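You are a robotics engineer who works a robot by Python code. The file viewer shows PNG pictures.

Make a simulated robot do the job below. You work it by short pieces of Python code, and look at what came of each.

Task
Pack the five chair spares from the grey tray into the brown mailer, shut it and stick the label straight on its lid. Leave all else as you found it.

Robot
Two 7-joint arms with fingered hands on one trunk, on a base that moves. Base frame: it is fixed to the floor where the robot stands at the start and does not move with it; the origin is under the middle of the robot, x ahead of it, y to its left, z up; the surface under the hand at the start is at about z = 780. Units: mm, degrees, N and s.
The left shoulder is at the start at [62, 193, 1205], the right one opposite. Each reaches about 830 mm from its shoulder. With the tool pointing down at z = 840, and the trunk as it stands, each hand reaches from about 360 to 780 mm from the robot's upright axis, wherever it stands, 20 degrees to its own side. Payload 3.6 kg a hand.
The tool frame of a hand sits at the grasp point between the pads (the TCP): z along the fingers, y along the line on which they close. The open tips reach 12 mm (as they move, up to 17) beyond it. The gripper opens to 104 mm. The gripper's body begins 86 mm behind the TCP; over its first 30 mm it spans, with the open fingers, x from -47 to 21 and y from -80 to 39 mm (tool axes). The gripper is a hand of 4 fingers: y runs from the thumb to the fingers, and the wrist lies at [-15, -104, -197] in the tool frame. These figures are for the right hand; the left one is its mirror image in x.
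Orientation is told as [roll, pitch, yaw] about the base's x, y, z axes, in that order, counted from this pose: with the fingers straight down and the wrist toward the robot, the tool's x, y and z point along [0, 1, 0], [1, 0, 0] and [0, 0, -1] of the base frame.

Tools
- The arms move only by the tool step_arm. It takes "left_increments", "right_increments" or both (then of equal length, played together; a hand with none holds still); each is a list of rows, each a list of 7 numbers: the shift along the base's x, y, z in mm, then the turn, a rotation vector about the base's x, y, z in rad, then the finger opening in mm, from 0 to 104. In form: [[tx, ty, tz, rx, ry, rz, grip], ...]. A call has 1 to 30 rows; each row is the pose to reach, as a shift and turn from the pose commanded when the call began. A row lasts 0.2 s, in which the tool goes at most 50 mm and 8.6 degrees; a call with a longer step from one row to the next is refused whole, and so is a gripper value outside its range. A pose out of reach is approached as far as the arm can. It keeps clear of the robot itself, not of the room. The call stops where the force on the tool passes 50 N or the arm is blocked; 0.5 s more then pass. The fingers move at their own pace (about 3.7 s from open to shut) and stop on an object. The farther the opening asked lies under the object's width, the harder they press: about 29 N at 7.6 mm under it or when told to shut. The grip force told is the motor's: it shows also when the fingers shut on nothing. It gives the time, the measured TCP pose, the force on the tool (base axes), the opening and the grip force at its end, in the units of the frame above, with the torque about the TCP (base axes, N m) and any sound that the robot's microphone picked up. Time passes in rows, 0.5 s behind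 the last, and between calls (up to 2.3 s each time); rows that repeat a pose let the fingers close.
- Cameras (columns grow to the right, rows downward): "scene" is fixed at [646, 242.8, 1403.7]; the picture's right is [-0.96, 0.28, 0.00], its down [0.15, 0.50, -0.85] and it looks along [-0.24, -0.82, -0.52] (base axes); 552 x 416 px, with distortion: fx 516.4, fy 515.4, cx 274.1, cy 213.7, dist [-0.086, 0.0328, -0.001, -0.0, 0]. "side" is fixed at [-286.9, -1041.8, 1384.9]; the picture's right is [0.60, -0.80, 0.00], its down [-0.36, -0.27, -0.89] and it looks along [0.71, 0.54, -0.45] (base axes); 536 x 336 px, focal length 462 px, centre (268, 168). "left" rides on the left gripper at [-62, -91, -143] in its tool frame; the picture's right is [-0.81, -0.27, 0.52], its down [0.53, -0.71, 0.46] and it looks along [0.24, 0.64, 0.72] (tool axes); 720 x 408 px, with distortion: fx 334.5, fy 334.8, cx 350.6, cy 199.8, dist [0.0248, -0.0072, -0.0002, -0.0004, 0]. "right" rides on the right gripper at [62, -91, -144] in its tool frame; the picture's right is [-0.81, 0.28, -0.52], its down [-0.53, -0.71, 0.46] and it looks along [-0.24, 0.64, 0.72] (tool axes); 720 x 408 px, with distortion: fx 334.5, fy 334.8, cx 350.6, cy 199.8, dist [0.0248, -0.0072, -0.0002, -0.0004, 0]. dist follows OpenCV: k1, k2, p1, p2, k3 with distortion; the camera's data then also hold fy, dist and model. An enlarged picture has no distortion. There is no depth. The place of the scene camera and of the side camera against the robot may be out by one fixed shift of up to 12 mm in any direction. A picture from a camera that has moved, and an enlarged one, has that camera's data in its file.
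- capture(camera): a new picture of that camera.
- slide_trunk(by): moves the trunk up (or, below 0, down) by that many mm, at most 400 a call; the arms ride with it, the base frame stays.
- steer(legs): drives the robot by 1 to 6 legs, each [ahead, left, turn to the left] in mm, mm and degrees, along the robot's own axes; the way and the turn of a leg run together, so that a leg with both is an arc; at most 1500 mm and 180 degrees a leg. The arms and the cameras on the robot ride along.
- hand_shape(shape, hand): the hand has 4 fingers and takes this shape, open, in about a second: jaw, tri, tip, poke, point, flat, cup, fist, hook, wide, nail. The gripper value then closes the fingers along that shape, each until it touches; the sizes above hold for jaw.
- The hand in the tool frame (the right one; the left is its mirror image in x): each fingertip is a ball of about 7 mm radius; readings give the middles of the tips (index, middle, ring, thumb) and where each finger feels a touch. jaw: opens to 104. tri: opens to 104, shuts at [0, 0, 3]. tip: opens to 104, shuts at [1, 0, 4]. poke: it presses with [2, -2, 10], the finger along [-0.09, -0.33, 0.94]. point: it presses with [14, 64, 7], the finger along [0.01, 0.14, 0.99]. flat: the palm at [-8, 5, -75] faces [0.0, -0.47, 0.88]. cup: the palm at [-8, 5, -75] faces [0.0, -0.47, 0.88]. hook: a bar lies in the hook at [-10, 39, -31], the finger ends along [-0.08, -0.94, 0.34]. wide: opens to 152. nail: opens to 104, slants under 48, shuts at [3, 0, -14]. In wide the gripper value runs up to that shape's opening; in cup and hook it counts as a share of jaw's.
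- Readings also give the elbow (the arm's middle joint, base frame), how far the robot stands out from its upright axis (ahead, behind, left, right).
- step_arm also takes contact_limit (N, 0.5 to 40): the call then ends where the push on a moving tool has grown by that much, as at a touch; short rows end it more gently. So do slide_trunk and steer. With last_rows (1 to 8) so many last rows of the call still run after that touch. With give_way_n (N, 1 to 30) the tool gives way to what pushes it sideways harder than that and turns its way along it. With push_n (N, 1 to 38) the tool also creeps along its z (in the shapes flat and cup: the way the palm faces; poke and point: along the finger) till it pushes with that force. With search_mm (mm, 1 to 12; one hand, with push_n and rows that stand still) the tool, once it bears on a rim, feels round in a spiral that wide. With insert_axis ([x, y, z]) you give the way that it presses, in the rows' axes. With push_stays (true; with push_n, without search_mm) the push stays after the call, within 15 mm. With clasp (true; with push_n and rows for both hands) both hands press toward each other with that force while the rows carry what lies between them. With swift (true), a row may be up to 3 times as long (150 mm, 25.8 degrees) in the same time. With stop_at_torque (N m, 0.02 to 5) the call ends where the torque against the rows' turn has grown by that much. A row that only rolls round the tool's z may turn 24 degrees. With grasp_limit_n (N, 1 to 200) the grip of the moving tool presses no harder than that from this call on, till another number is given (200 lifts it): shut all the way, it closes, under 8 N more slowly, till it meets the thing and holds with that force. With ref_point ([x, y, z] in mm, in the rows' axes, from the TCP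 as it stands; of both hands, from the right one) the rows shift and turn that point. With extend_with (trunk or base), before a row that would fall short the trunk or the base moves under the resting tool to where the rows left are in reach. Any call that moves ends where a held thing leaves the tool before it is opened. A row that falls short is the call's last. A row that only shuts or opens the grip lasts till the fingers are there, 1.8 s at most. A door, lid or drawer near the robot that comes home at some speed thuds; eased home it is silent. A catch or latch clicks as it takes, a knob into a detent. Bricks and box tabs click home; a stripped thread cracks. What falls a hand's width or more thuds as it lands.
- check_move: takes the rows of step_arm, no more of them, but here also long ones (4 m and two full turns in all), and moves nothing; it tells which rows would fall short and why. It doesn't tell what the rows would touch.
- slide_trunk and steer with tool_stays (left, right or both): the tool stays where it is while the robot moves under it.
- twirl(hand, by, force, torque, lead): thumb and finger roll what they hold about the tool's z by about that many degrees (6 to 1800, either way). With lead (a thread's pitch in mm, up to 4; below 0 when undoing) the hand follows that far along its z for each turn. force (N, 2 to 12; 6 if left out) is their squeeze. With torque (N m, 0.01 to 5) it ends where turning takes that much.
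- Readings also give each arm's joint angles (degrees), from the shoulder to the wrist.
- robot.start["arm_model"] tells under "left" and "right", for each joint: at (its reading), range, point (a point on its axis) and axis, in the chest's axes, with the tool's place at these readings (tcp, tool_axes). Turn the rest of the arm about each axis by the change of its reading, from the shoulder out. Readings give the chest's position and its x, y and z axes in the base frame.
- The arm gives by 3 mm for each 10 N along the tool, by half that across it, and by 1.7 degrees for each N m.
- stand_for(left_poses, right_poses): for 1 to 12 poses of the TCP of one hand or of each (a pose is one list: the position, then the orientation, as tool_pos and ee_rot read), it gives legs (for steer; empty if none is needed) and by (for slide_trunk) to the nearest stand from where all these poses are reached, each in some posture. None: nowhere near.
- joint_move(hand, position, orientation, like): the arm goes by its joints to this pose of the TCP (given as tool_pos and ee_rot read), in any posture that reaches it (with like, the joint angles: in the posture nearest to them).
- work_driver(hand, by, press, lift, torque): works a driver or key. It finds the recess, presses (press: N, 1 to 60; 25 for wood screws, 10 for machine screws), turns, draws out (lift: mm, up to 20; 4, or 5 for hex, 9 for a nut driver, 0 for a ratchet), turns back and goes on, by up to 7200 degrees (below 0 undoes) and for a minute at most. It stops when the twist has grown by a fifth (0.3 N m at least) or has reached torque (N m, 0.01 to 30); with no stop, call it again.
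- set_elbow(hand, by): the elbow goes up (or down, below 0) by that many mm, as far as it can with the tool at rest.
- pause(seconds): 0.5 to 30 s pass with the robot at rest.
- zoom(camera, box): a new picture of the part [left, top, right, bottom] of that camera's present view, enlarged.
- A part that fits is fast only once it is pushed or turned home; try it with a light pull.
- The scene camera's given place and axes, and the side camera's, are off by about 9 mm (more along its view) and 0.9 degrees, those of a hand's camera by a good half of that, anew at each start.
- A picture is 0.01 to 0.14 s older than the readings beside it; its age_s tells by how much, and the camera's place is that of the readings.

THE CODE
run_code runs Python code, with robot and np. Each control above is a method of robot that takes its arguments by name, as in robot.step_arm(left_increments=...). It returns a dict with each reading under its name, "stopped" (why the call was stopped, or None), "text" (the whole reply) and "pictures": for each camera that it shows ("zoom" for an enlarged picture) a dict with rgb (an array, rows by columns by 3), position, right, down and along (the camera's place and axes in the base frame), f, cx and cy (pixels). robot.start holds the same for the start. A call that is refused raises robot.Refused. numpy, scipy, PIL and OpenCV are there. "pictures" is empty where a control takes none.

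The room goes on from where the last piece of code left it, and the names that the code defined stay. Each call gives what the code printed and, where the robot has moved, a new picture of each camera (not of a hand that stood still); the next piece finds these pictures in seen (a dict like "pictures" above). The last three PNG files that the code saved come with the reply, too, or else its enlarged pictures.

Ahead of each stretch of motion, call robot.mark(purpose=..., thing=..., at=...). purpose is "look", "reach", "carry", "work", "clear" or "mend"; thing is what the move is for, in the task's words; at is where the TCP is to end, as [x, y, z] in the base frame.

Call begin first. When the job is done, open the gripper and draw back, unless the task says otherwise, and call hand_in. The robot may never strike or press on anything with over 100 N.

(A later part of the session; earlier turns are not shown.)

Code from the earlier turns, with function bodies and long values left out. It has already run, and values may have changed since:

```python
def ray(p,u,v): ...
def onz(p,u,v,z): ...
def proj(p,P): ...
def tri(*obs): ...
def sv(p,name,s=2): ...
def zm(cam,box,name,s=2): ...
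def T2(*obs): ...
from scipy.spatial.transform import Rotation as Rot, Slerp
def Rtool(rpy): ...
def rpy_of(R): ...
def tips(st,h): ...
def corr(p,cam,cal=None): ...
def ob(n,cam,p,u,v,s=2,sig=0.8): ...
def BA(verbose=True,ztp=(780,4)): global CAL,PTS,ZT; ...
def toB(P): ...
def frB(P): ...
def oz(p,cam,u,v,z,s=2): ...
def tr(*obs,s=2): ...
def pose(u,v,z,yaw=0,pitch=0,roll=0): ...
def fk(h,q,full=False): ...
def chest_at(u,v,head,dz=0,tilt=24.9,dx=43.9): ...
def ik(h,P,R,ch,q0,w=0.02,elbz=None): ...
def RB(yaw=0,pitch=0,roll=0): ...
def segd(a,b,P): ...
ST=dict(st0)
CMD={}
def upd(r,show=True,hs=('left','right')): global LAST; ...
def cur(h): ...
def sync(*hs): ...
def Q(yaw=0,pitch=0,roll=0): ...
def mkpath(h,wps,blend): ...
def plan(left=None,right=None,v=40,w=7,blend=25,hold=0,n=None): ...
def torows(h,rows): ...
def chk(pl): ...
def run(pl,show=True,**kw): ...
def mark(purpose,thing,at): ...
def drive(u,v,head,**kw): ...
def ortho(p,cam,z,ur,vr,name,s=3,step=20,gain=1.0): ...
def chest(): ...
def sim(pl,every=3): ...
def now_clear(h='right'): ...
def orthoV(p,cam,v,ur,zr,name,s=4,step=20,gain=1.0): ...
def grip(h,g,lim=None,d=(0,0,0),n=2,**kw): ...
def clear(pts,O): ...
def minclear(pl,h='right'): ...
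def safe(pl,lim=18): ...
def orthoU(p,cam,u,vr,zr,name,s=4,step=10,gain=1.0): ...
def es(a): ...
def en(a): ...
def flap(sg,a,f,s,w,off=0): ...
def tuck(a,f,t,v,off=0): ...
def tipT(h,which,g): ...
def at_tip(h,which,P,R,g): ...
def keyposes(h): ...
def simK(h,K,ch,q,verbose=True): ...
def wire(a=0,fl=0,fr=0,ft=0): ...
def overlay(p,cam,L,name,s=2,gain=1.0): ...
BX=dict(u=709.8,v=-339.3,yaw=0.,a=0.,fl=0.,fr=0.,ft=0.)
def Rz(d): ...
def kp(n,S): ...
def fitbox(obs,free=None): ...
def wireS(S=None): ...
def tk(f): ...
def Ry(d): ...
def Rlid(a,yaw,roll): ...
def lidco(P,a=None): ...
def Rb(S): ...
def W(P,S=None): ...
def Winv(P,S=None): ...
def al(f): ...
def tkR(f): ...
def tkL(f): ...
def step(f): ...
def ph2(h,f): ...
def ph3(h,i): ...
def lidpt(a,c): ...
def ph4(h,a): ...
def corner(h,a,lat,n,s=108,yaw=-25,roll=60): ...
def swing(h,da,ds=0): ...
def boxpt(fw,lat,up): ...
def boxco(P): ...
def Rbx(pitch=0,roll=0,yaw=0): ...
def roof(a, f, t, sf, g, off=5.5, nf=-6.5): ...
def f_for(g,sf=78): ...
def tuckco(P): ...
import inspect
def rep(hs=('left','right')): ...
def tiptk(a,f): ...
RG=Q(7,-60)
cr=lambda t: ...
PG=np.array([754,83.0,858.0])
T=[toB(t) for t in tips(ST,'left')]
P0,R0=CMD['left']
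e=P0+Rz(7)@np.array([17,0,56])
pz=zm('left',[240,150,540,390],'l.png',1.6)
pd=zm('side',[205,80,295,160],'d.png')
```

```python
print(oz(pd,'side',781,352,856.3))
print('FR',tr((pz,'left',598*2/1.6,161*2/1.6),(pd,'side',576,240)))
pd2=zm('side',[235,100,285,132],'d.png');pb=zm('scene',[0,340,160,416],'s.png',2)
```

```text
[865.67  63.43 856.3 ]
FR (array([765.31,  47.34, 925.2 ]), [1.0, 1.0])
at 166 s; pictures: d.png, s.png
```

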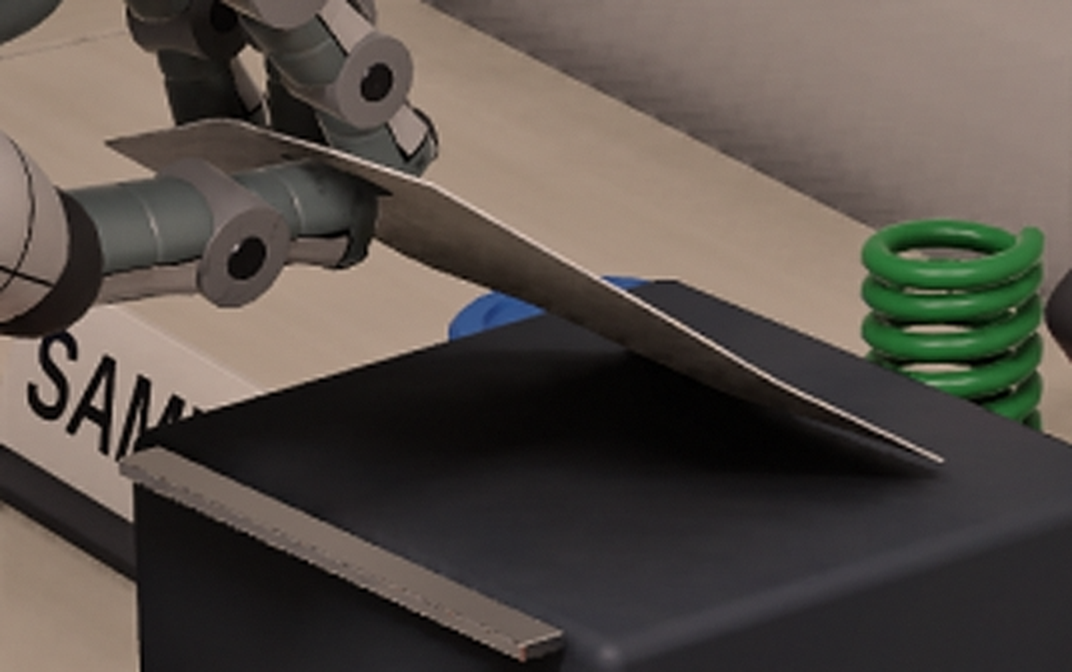

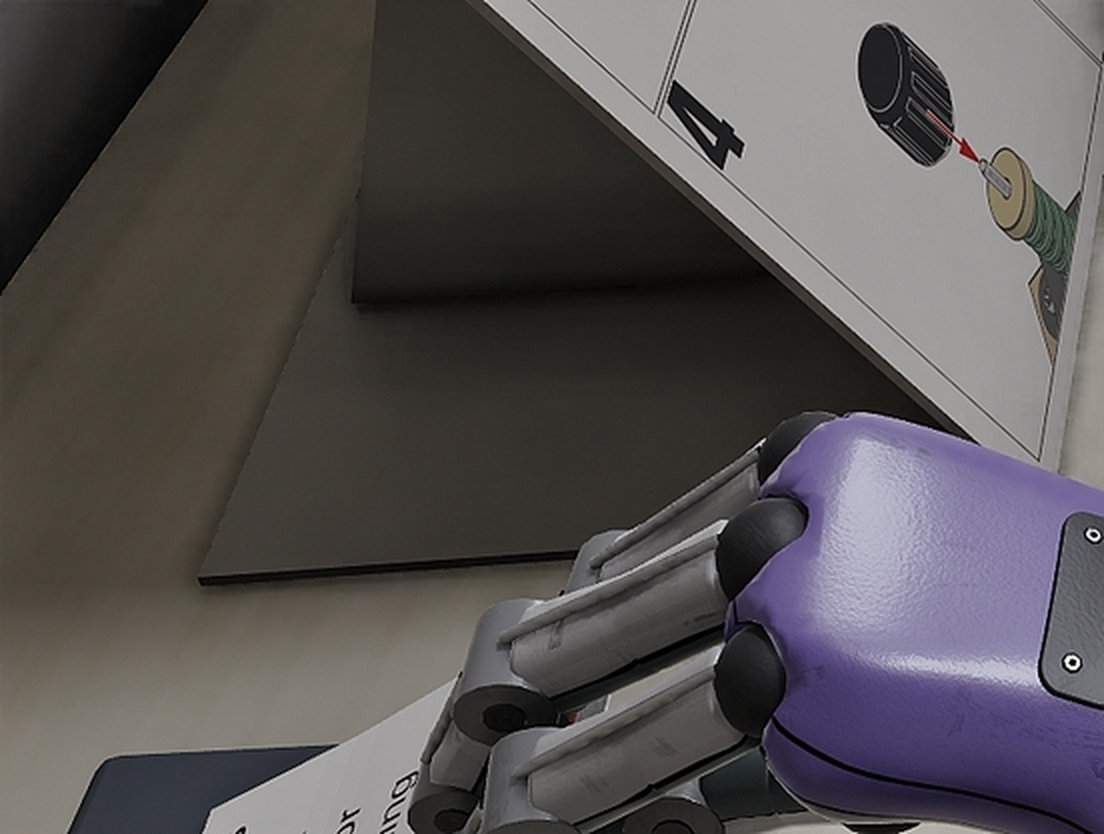

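```python
sync();P0,R0=CMD['left']
HOV=boxpt(120,0,105);RH=Rbx(-68,0,0)
first=[(P0+Rz(7)@np.array([a,0,b]),R0,0.) for a,b in ((1.5,3),(4,8),(6,14),(7,22))]
CMD['left']=first[-1][:2]
pl=plan(left=[((775,85,960),R0,0),((660,20,975),Q(5,-62),0),((612,-180,972),Q(-1,-65),0),(HOV,RH,0)],v=30)
CMD['left']=(P0,R0);pl['left']=first+pl['left']
c=chk(pl)
if 'every row' in c['text']:
    mark('carry','label',HOV)
    r=run(pl)
    print(ST['left_fingertips'])
    pl_=robot.capture(camera='left')['pictures']['left']; pr_=robot.capture(camera='right')['pictures']['right'];ps=zm('scene',[150,150,330,335],'s.png')
    sv(pl_,'l.png');sv(pr_,'r.png')
```

```text
28 rows: left hand would fall short: row 25, 26, 27, 28 (row 25: the arm would meet the robot's body; short by 28.0 mm and 1.0 degrees; another posture of the arm reaches the last pose; with extend_with the robot looks for a place from which the rows are in reach)
left fingertips at the last pose, as now bent (base frame): [[444.0, -536.0, 968.0], [452.0, -522.0, 966.0], [457.0, -507.0, 958.0], [452.0, -535.0, 957.0]]
at 166 s; pictures: scene, side
```

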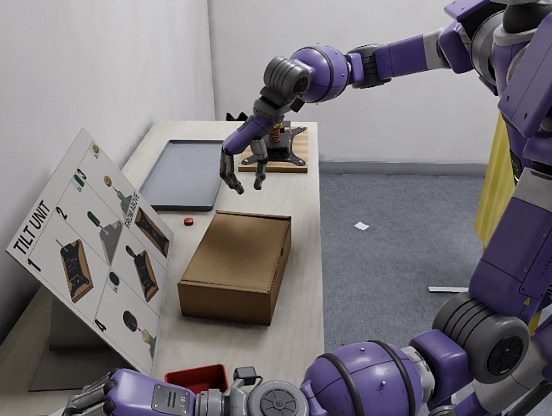

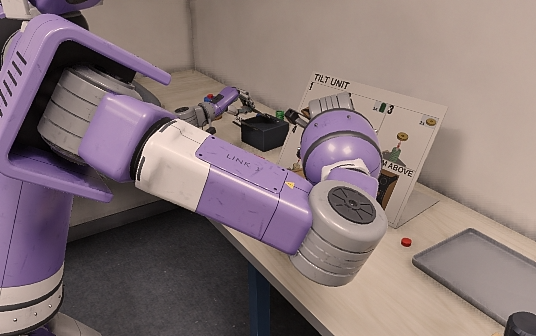

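```python
def chk2(pl):
    N=len(next(iter(pl.values())));idx=np.unique(np.linspace(0,N-1,min(N,30)).round().astype(int))
    r=robot.check_move(**{h+'_increments':torows(h,[x[i] for i in idx]) for h,x in pl.items()});return N,r['text'].split('\n')[0][:170]
sim(pl,4)
for name,wps in {
 'A':[((775,85,960),R0,0),((660,20,970),Q(5,-60),0),((612,-180,965),Q(-1,-60),0),(boxpt(120,0,95),Rbx(-60),0),(boxpt(120,0,24),Rbx(-70),0)],
 'B':[((775,85,950),R0,0),((640,20,945),Q(7,-60),0),((600,-200,945),Q(0,-60),0),(boxpt(122,0,85),Rbx(-60),0),(boxpt(120,0,24),Rbx(-70),0)],
 'C':[((775,85,950),R0,0),((660,20,955),Q(-5,-60),0),((612,-180,955),Q(-15,-60),0),(boxpt(112,0,90),Rbx(-62),0),(boxpt(120,0,24),Rbx(-70),0)],
 'D':[((775,85,950),R0,0),((660,20,955),Q(0,-65),0),((625,-180,950),Q(-7,-70),0),(boxpt(112,0,75),Rbx(-72),0),(boxpt(120,0,24),Rbx(-72),0)],
 }.items():
    print(name,chk2(plan(left=wps,v=30)),chk2(plan(left=wps,v=48)))
```

```text
left 0 [773.  85. 917.] [  67.   13.   66.   11.  132.  -95. -161.] 87.0 elb [388. -65. 993.] knob 765 lid 186
left 4 [776.  85. 950.] [  70.   13.   73.   11.  124.  -95. -160.] 70.6 elb [ 396.  -62. 1003.] knob 766 lid 175
left 8 [728.  59. 966.] [  70.   10.   67.   11.  141. -115. -158.] 102.3 elb [ 401.  -80. 1000.] knob 751 lid 152
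left 12 [678.  30. 973.] [  67.   -3.   60.   37.  164. -115. -143.] 150.0 elb [ 398. -152.  982.] knob 682 lid 116
left 16 [642. -53. 974.] [  67.  -17.   67.   52.  164. -115. -133.] 165.6 elb [ 394. -229.  987.] knob 610 lid 67
left 20 [ 616. -166.  972.] [  56.  -23.   44.   61.  164. -115. -148.] 176.0 elb [ 349. -265.  963.] knob 590 lid 64
left 24 [ 604. -282.  966.] [  44.  -23.   14.   65.  164. -115. -172.] 198.0 elb [ 303. -276.  941.] knob 539 lid 78
left 27 [ 599. -353.  961.] [  43.  -23.    6.   64.  164. -115. -172.] 215.2 elb [ 295. -281.  939.] knob 510 lid 88
A (27, "left hand would fall short: row 20, 21, 22, 23, 24, 25, 26, 27 (row 20: the arm would meet the robot's body; short by 6.0 mm and 0.0 degrees; the last pose is in reach wi") (20, "left hand would fall short: row 16, 17, 18, 19, 20 (row 16: the arm would meet the robot's body; short by 32.0 mm and 1.0 degrees; the last pose is in reach with the trun")
B (26, "left hand would fall short: row 20, 21, 22, 23, 24, 25, 26 (row 20: the arm would meet the robot's body; short by 28.0 mm and 1.0 degrees; the last pose is in reach with ") (20, "left hand would fall short: row 16, 17, 18, 19, 20 (row 16: the arm would meet the robot's body; short by 38.0 mm and 2.0 degrees; the last pose is in reach with the trun")
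C (26, "left hand would fall short: row 22, 23, 24, 25, 26 (row 22: the arm would meet the robot's body; short by 22.0 mm and 1.0 degrees; the last pose is in reach with the trun") (20, "left hand would fall short: row 17, 18, 19, 20 (row 17: the arm would meet the robot's body; short by 10.0 mm and 1.0 degrees; the last pose is in reach with the trunk mo")
D (26, 'left hand would fall short: row 11, 21, 22, 23, 24, 25, 26 (row 11: the arm is stretched; short by 8.0 mm and 4.0 degrees; the last pose is in reach with the trunk moved ') (21, 'left hand would fall short: row 11, 18, 19, 20, 21 (row 11: the arm is stretched; short by 7.0 mm and 3.0 degrees; the last pose is in reach with the trunk moved by -150.')
at 166 s; pictures: scene, side
```

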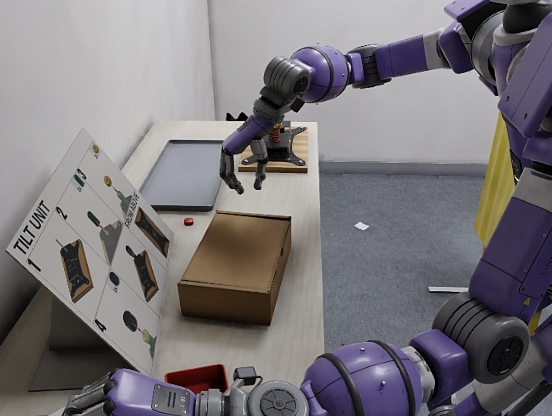

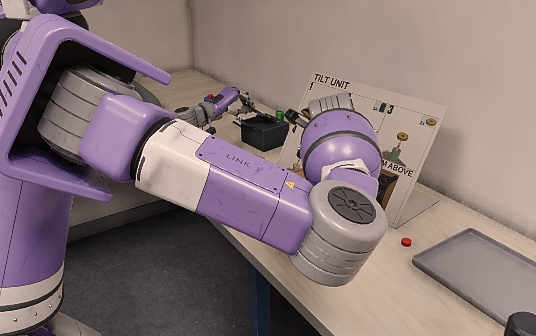

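```python
import types,dis
def gl(code):
    s={i.argval for i in dis.get_instructions(code) if i.opname=='LOAD_GLOBAL'}
    for k in code.co_consts:
        if isinstance(k,types.CodeType): s|=gl(k)
    return s
mine=set('a b p0 r0 rows RL RR pL pR ks R_ L_ seq m0 off g off1 path wp pl e c LBL p cam RG PG PRE RP WAIT RPL late t dy pt q pts ez PRS T cr C C2 pb P0 R0 f h n first name wps HOV RH GRASP rep r ps pd pz RGt'.split())
for k_,v_ in list(globals().items()):
    if isinstance(v_,types.FunctionType) and v_.__globals__ is globals():
        x_=gl(v_.__code__)&mine
        if x_: print(k_,x_)
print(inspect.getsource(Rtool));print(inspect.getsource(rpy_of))
```

```text
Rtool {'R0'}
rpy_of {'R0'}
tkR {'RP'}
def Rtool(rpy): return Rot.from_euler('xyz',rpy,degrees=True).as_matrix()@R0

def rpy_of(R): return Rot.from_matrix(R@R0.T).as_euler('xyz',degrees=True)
at 166 s; pictures: none, as the robot has not moved
```

```python
R0=np.array([[0,1,0],[1,0,0],[0,0,-1.]])
sync();Pa,Ra=CMD['left'];print(rpy_of(Ra).round(1),np.abs(Ra-RG).max().round(3))
HOV=boxpt(120,0,100);RH=Rbx(-66,0,0)
first=[(Pa+Rz(7)@np.array([a,0,b]),Ra,0.) for a,b in ((1.5,3),(4,8),(6,14),(7,22))]
CMD['left']=first[-1][:2]
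pl=plan(left=[((775,85,958),Ra,0),((655,20,968),Q(4,-61),0),((608,-180,965),Q(-3,-63),0),(HOV,RH,0)],v=30)
CMD['left']=(Pa,Ra);pl['left']=first+pl['left']
sim(pl,5)
c=chk(pl)
if 'every row' in c['text']:
    mark('carry','label',HOV)
    r=run(pl)
    print(ST['left_fingertips'])
    pl_=robot.capture(camera='left')['pictures']['left']; pr_=robot.capture(camera='right')['pictures']['right'];ps=zm('scene',[150,150,330,335],'s.png')
    sv(pl_,'l.png');sv(pr_,'r.png')
```

```text
[ -0.6 -59.9   7.2] 0.007
left 0 [773.  85. 917.] [ 42.  18.  21.  72. 109. -19. -97.] 0.0 elb [291. -55. 933.] knob 787 lid 239
left 5 [754.  74. 960.] [ 33.  34.   4.  85. 111.  -0. -77.] 0.0 elb [246.  15. 956.] knob 797 lid 243
left 10 [647. -16. 967.] [  8.  39.   3. 115. 117.  16. -80.] 0.0 elb [138.  36. 966.] knob 797 lid 277
left 15 [ 613. -161.  965.] [  9.  31. -15. 127. 114.  26. -94.] 0.0 elb [132.  -8. 936.] knob 717 lid 274
left 20 [ 601. -310.  958.] [ 15.  13. -33. 121.  98.  30. -99.] 0.0 elb [ 149. -106.  898.] knob 590 lid 281
left 22 [ 599. -353.  956.] [ 16.   9. -38. 117.  91.  31. -98.] 0.0 elb [ 157. -134.  894.] knob 553 lid 283
23 rows: every row is in reach
left fingertips at the last pose, as now bent (base frame): [[450.0, -539.0, 960.0], [457.0, -525.0, 959.0], [459.0, -508.0, 957.0], [447.0, -532.0, 949.0]]
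left [ 598.8 -353.8  954.4] [ -0.2 -65.7  -6.5] F [-0.4  0.2  0.5] w 0.0 g 8.1 elb [ 174. -113.  897.] q [ 20.  13. -43. 117.  94.  38. -98.]
  > left_touch: [[-5.3, 0.1, 3.3], [10.1, -0.6, 3.6], -, [0.7, -1.6, 2.8]]
  > left joints allow a turn about the tool's z of: [80.0, -30.0]
[[-5.7, 4.8, 3.9], [11.4, 5.1, 3.7], [27.0, 0.4, -0.1], [-1.7, -6.0, 1.8]]
at 171 s; pictures: scene, left, side, s.png, l.png, r.png
```

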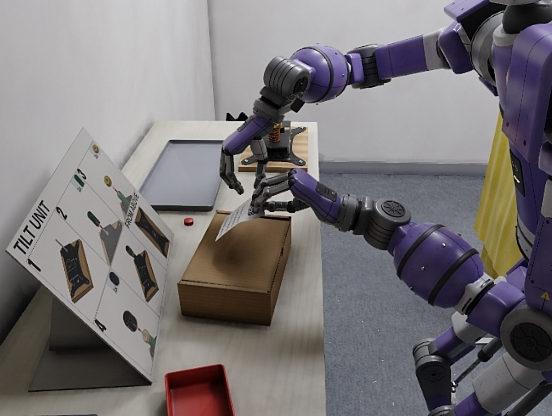

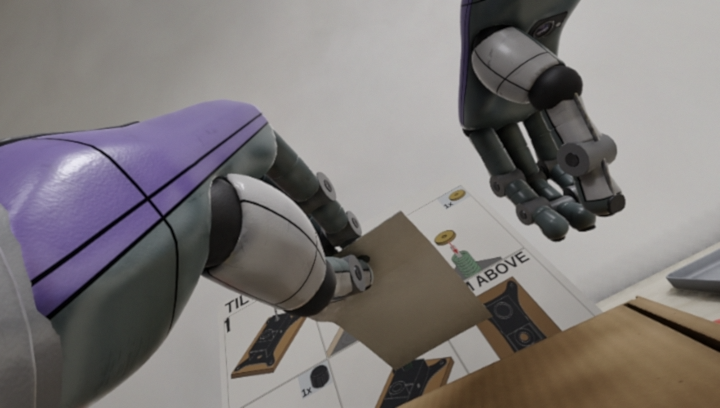

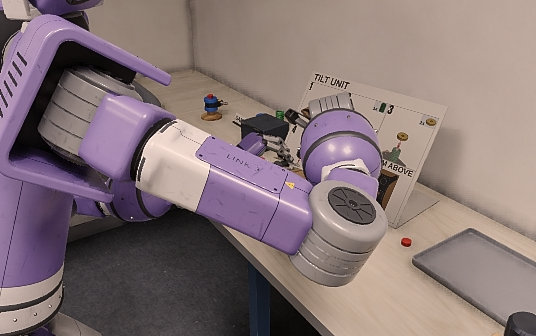

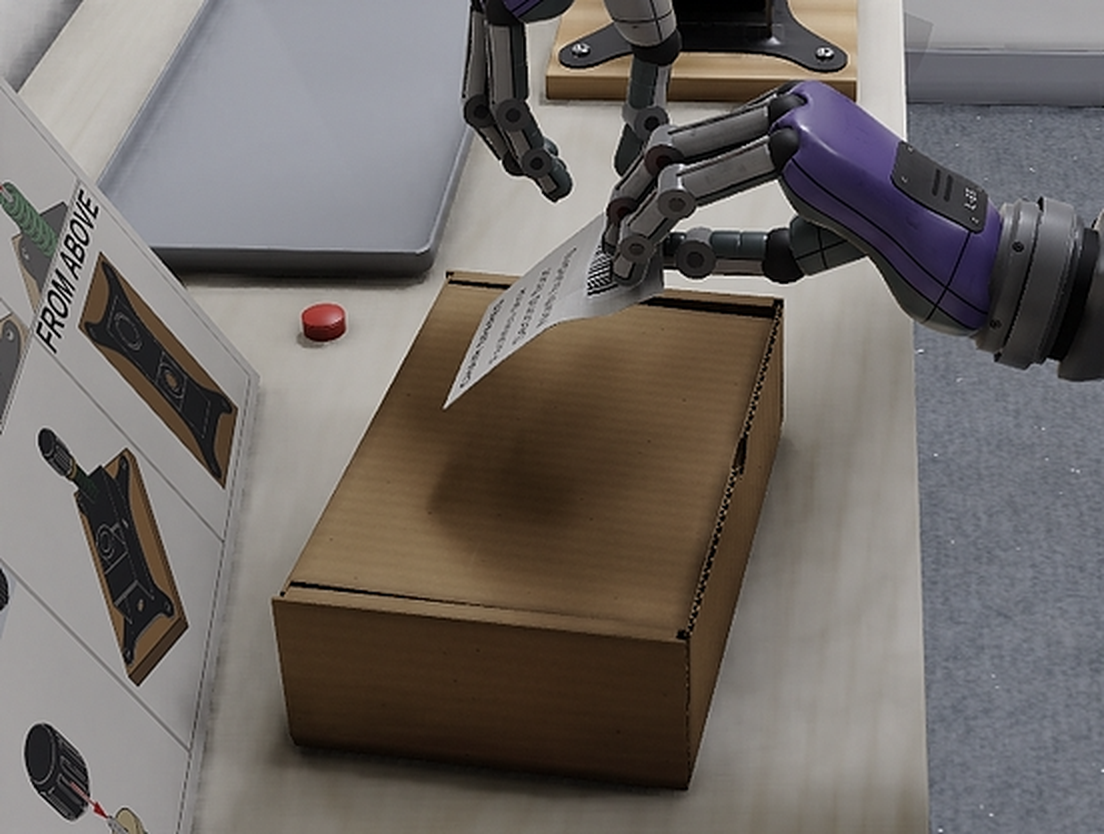

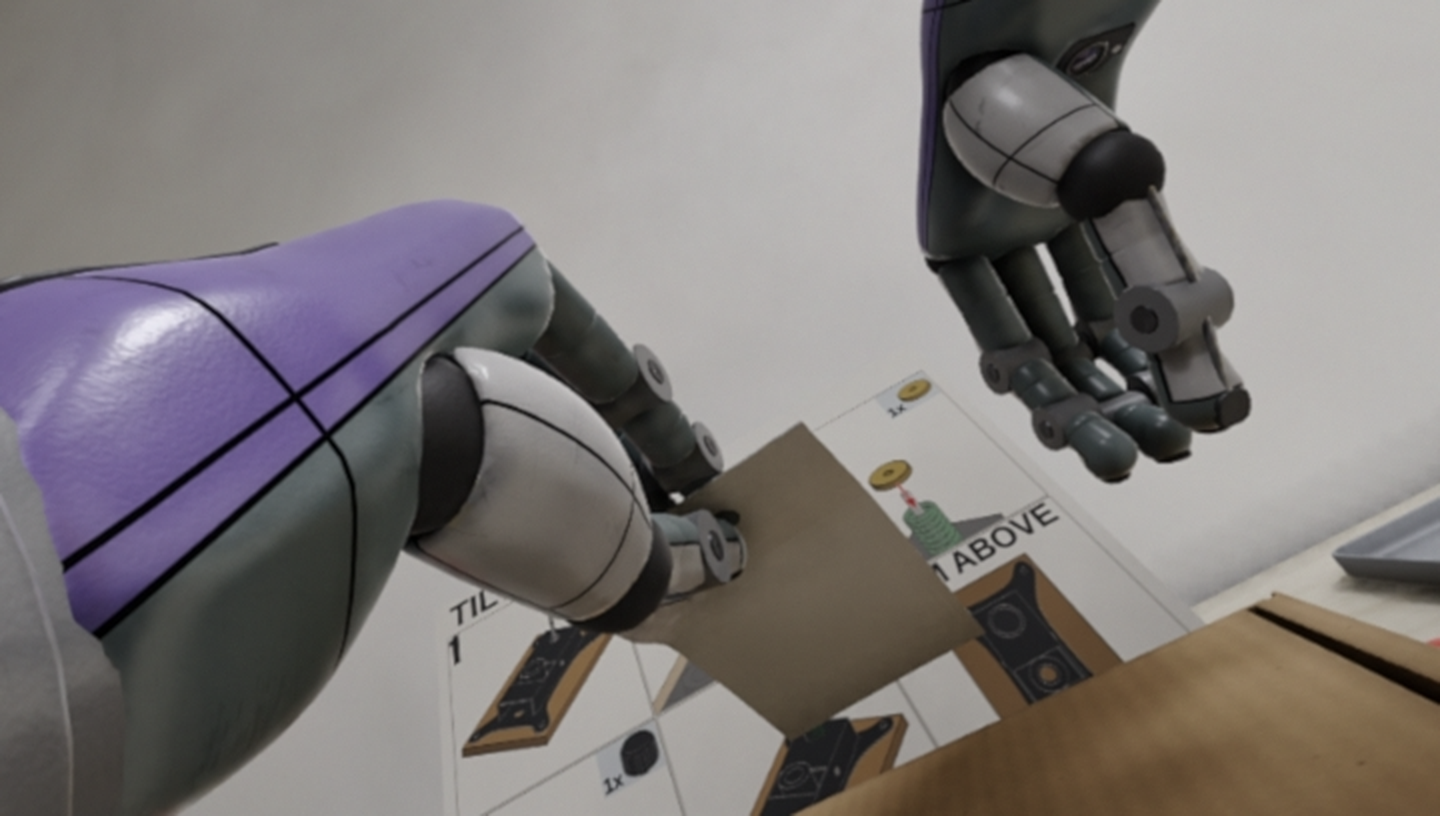

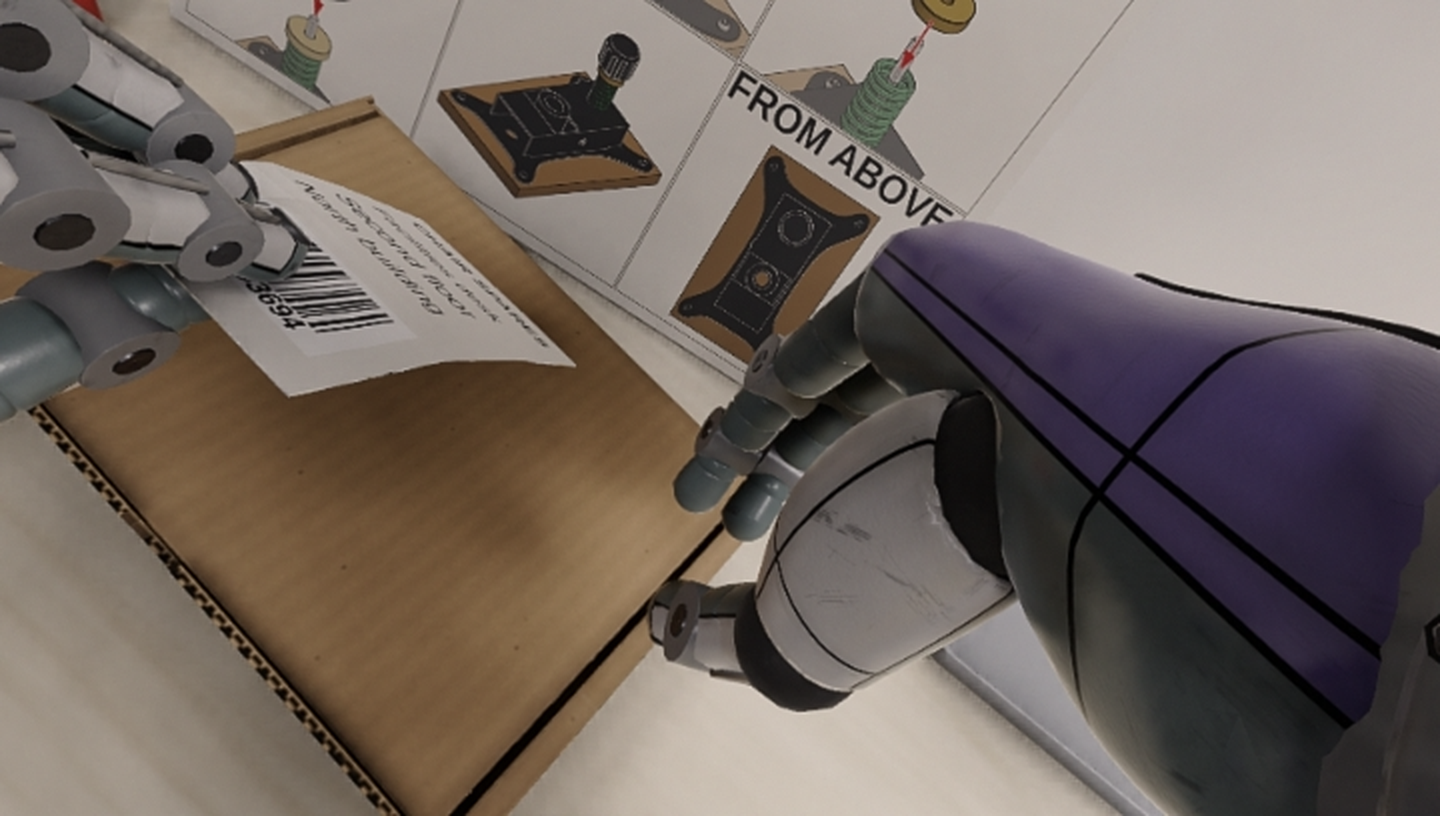

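```python
K={}
K['FR']=tr((pl_,'left',802,422),(pr_,'right',288,396))
K['BR']=tr((pl_,'left',984,635),(pr_,'right',576,366))
K['BRs']=tr((pl_,'left',984,635),(ps,'scene',491,305))
K['BL']=tr((pl_,'left',786,739),(ps,'scene',444,408))
K['BLr']=tr((pl_,'left',786,739),(pr_,'right',401,211))
for k_,(X_,e_) in K.items(): print(k_,X_.round(1),boxco(X_).round(1),e_)
z1=zm('scene',[205,180,275,250],'z1.png',2);z2=zm('right',[80,60,320,220],'z2.png',2);z3=zm('left',[280,190,520,390],'z3.png',2)
```

```text
FR [ 583.2 -390.8  962.5] [131.1 -39.  106.2] [0.2, 0.2]
BR [ 670.3 -402.5  890.5] [ 43.3 -40.6  34.2] [0.1, 0.1]
BRs [ 670.4 -402.9  891. ] [ 43.1 -40.9  34.7] [0.6, 0.6]
BL [ 679.2 -326.6  889.2] [43.2 35.9 32.9] [0.1, 0.1]
BLr [ 673.1 -325.4  891.5] [49.4 36.3 35.2] [3.0, 3.0]
at 171 s; pictures: z1.png, z2.png, z3.png
```

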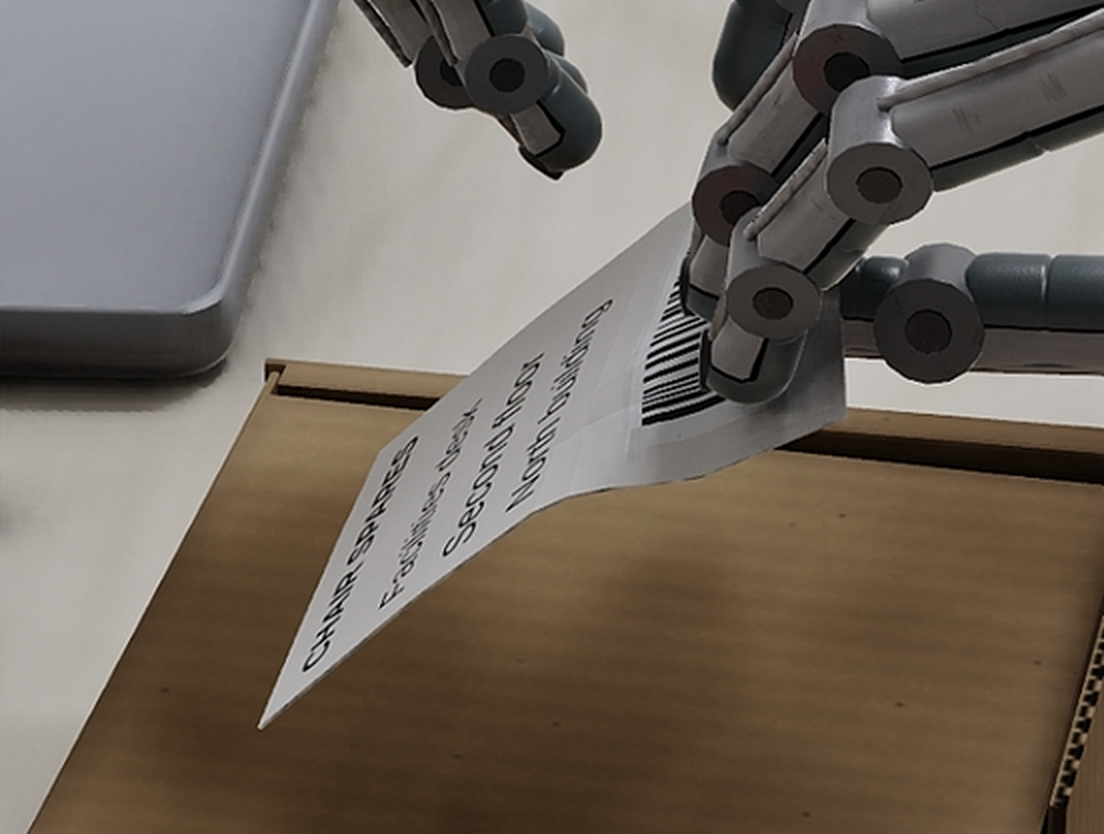

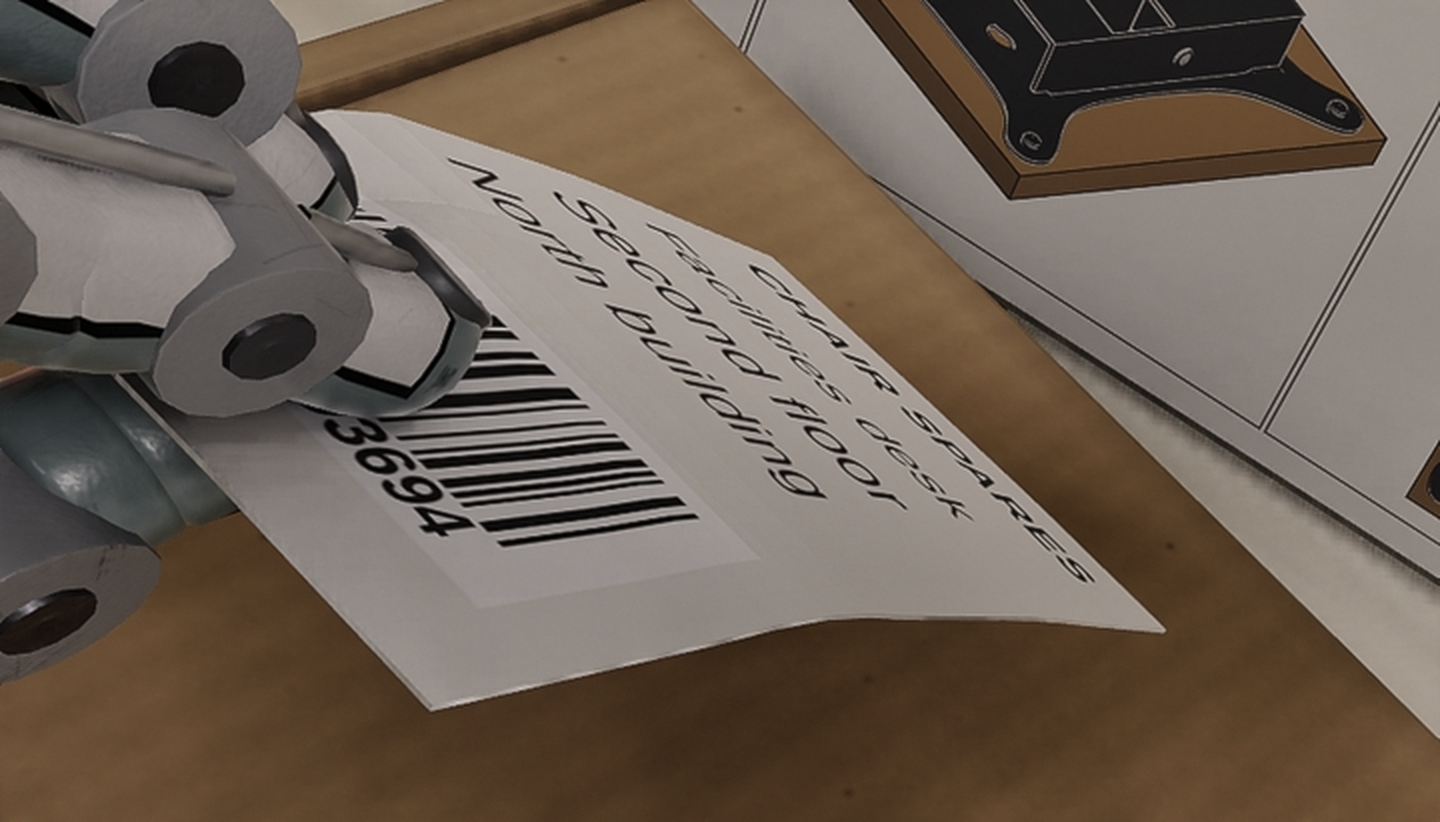

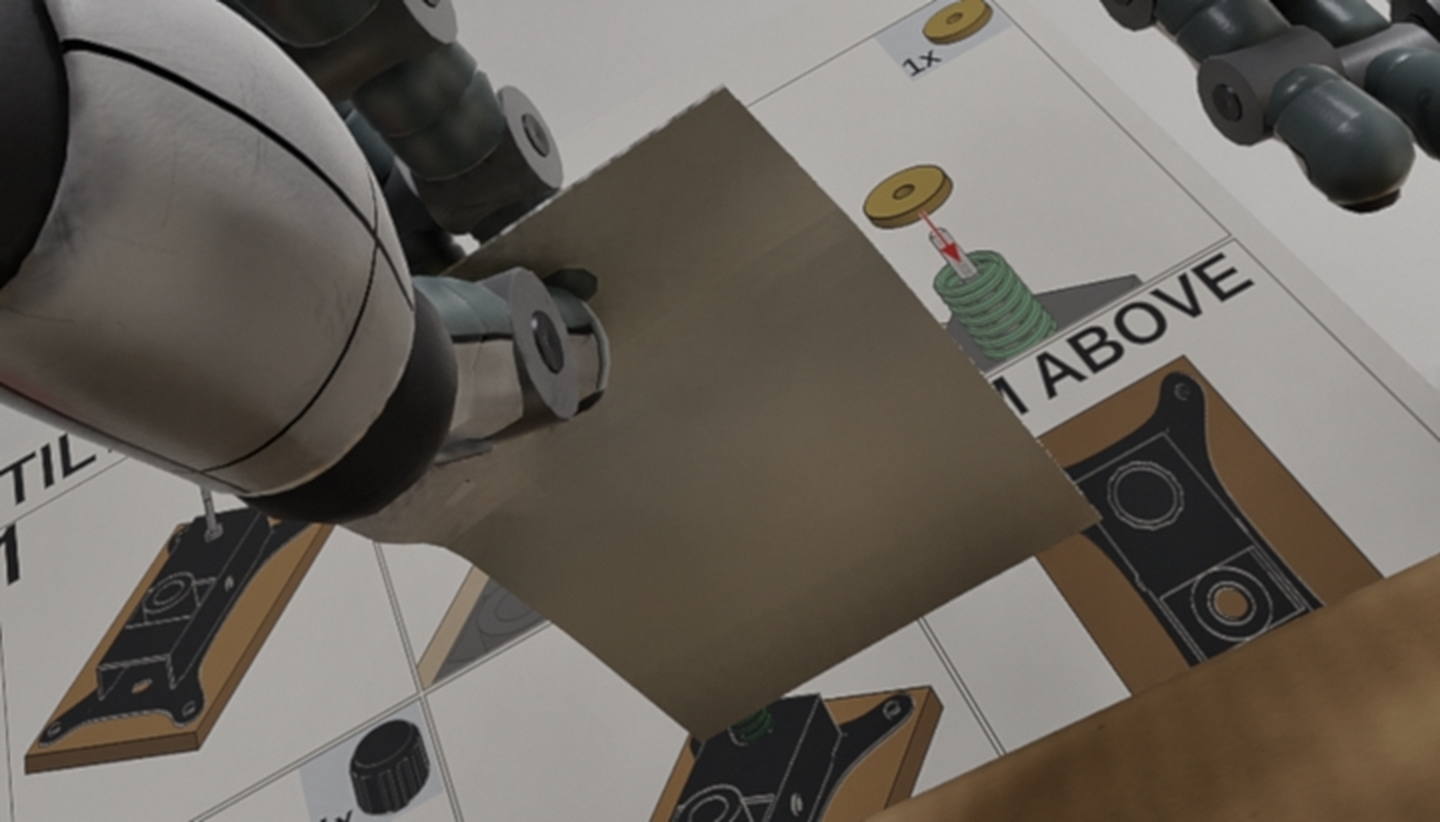

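```python
sync();Pa,Ra=CMD['left'];print(boxco(Pa).round(1))
Ra2=Rb(BX)@Rot.from_euler('x',0.8,degrees=True).as_matrix()@Rb(BX).T@Ra
def arc(th,ch): return (boxpt(19.5+ch*np.cos(np.radians(th)),1.0,0.3+ch*np.sin(np.radians(th))),Ra2,0.)
RP2=Rb(BX)@Q(40,4,7)
hv=lambda f_,l_,u_,R_=RP2: at_tip('right','m',boxpt(f_,l_,u_),R_,104.)
td=arc(40,100.4)
pl=plan(left=[(td[0]+[0,0,12],Ra2,0),td,arc(33,100.3),arc(26,100.2),arc(20,100),arc(14.5,99.7)],
        right=[(CMD['right'][0]+[0,-5,0],Rb(BX)@Q(30,4,8),104),(CMD['right'][0]+[2,0,0],Rb(BX)@Q(34,4,8),104),hv(34,-66,60),hv(36,-45,53),hv(38,-20,42),hv(38,0,24)],v=8,w=4,blend=8)
sim(pl,5);c=chk(pl)
if 'every row' in c['text']:
    mark('carry','label',pl['left'][-1][0])
    r=run(pl)
    print(boxco(cur('left')[0]).round(1));rep(['right'])
    pl_=robot.capture(camera='left')['pictures']['left']; pr_=robot.capture(camera='right')['pictures']['right'];ps=zm('scene',[180,200,310,310],'s.png')
    sv(pl_,'l.png');sv(pr_,'r.png')
```

```text
[120.   -0.5  98.1]
left 0 [ 602. -354.  952.] [ 21.  13. -43. 116.  94.  37. -97.] 0.0 elb [ 178. -113.  895.] knob 551 lid 280
left 5 [ 622. -355.  923.] [ 24.  13. -43. 108.  89.  38. -88.] 0.0 elb [ 195. -112.  895.] knob 544 lid 260
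left 10 [ 610. -354.  903.] [ 23.  14. -45. 106.  84.  40. -82.] 0.0 elb [ 189. -106.  896.] knob 549 lid 271
left 15 [ 605. -353.  888.] [ 23.  15. -46. 104.  81.  42. -78.] 0.0 elb [ 187. -102.  897.] knob 551 lid 277
left 18 [ 603. -353.  882.] [ 23.  15. -47. 103.  80.  43. -76.] 0.0 elb [ 187. -101.  897.] knob 552 lid 279
right 0 [ 632. -470.  926.] [ 81.  48. -61. 111.  55. -69.  45.] 0.0 elb [ 377. -763. 1088.] knob 214 lid 133
right 5 [ 632. -468.  926.] [ 82.  48. -62. 108.  61. -66.  31.] 0.0 elb [ 380. -762. 1093.] knob 214 lid 127
right 10 [ 622. -435.  920.] [ 83.  44. -64. 109.  61. -66.  28.] 0.0 elb [ 393. -745. 1086.] knob 209 lid 114
right 15 [ 624. -400.  903.] [ 82.  38. -66. 106.  56. -66.  31.] 0.0 elb [ 407. -720. 1073.] knob 207 lid 98
right 18 [ 626. -386.  890.] [ 81.  36. -67. 104.  54. -66.  32.] 0.0 elb [ 411. -708. 1065.] knob 208 lid 92
19 rows: every row is in reach
left fingertips at the last pose, as now bent (base frame): [[454.0, -541.0, 886.0], [461.0, -525.0, 886.0], [463.0, -509.0, 883.0], [450.0, -533.0, 877.0]]
right fingertips at the last pose, as now bent (base frame): [[475.0, -562.0, 885.0], [479.0, -579.0, 883.0], [484.0, -594.0, 885.0], [443.0, -577.0, 888.0]]
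left [ 602.6 -351.6  881.5] [  2.3 -65.8  -8.6] F [-0.3  0.1 -0.4] w 0.0 g 8.0 elb [ 186. -100.  896.] q [ 22.  15. -46. 102.  79.  42. -76.]
right [ 626.1 -386.2  888.9] [ 7.   4.4 33.6] F [ 0.1  0.9 -0.8] w 94.1 g 0.0 elb [ 412. -708. 1066.] q [ 81.  36. -68. 104.  54. -66.  32.]
  > left_touch: [[-5.7, -0.2, 3.4], [10.7, -0.9, 2.4], -, [0.3, -1.5, 3.2]]
  > left joints allow a turn about the tool's z of: [100.0, -40.0]
  > right joints allow a turn about the tool's z of: [170.0, -130.0]
[116.5   2.1  25.2]
right i [ 672.1 -348.5  881.5] lid [ 47.7  13.3 -25.2] box [47.7 13.3 25.2]
right m [ 680.3 -362.7  879. ] lid [ 38.    0.1 -22.7] box [38.   0.1 22.7]
right r [ 690.7 -376.1  880.3] lid [ 26.1 -12.  -24. ] box [ 26.1 -12.   24. ]
right t [ 576.3 -418.7  892.6] lid [134.8 -67.6 -36.3] box [134.8 -67.6  36.3]
tuck (np.float64(-107.8), np.float64(40.5)) [[5.6, 59.6, 3.5], [-11.0, 58.7, 4.1], [-27.6, 59.8, 0.7], [0.5, -59.6, 0.9]]
at 175 s; pictures: scene, right, left, side, s.png, l.png, r.png
```

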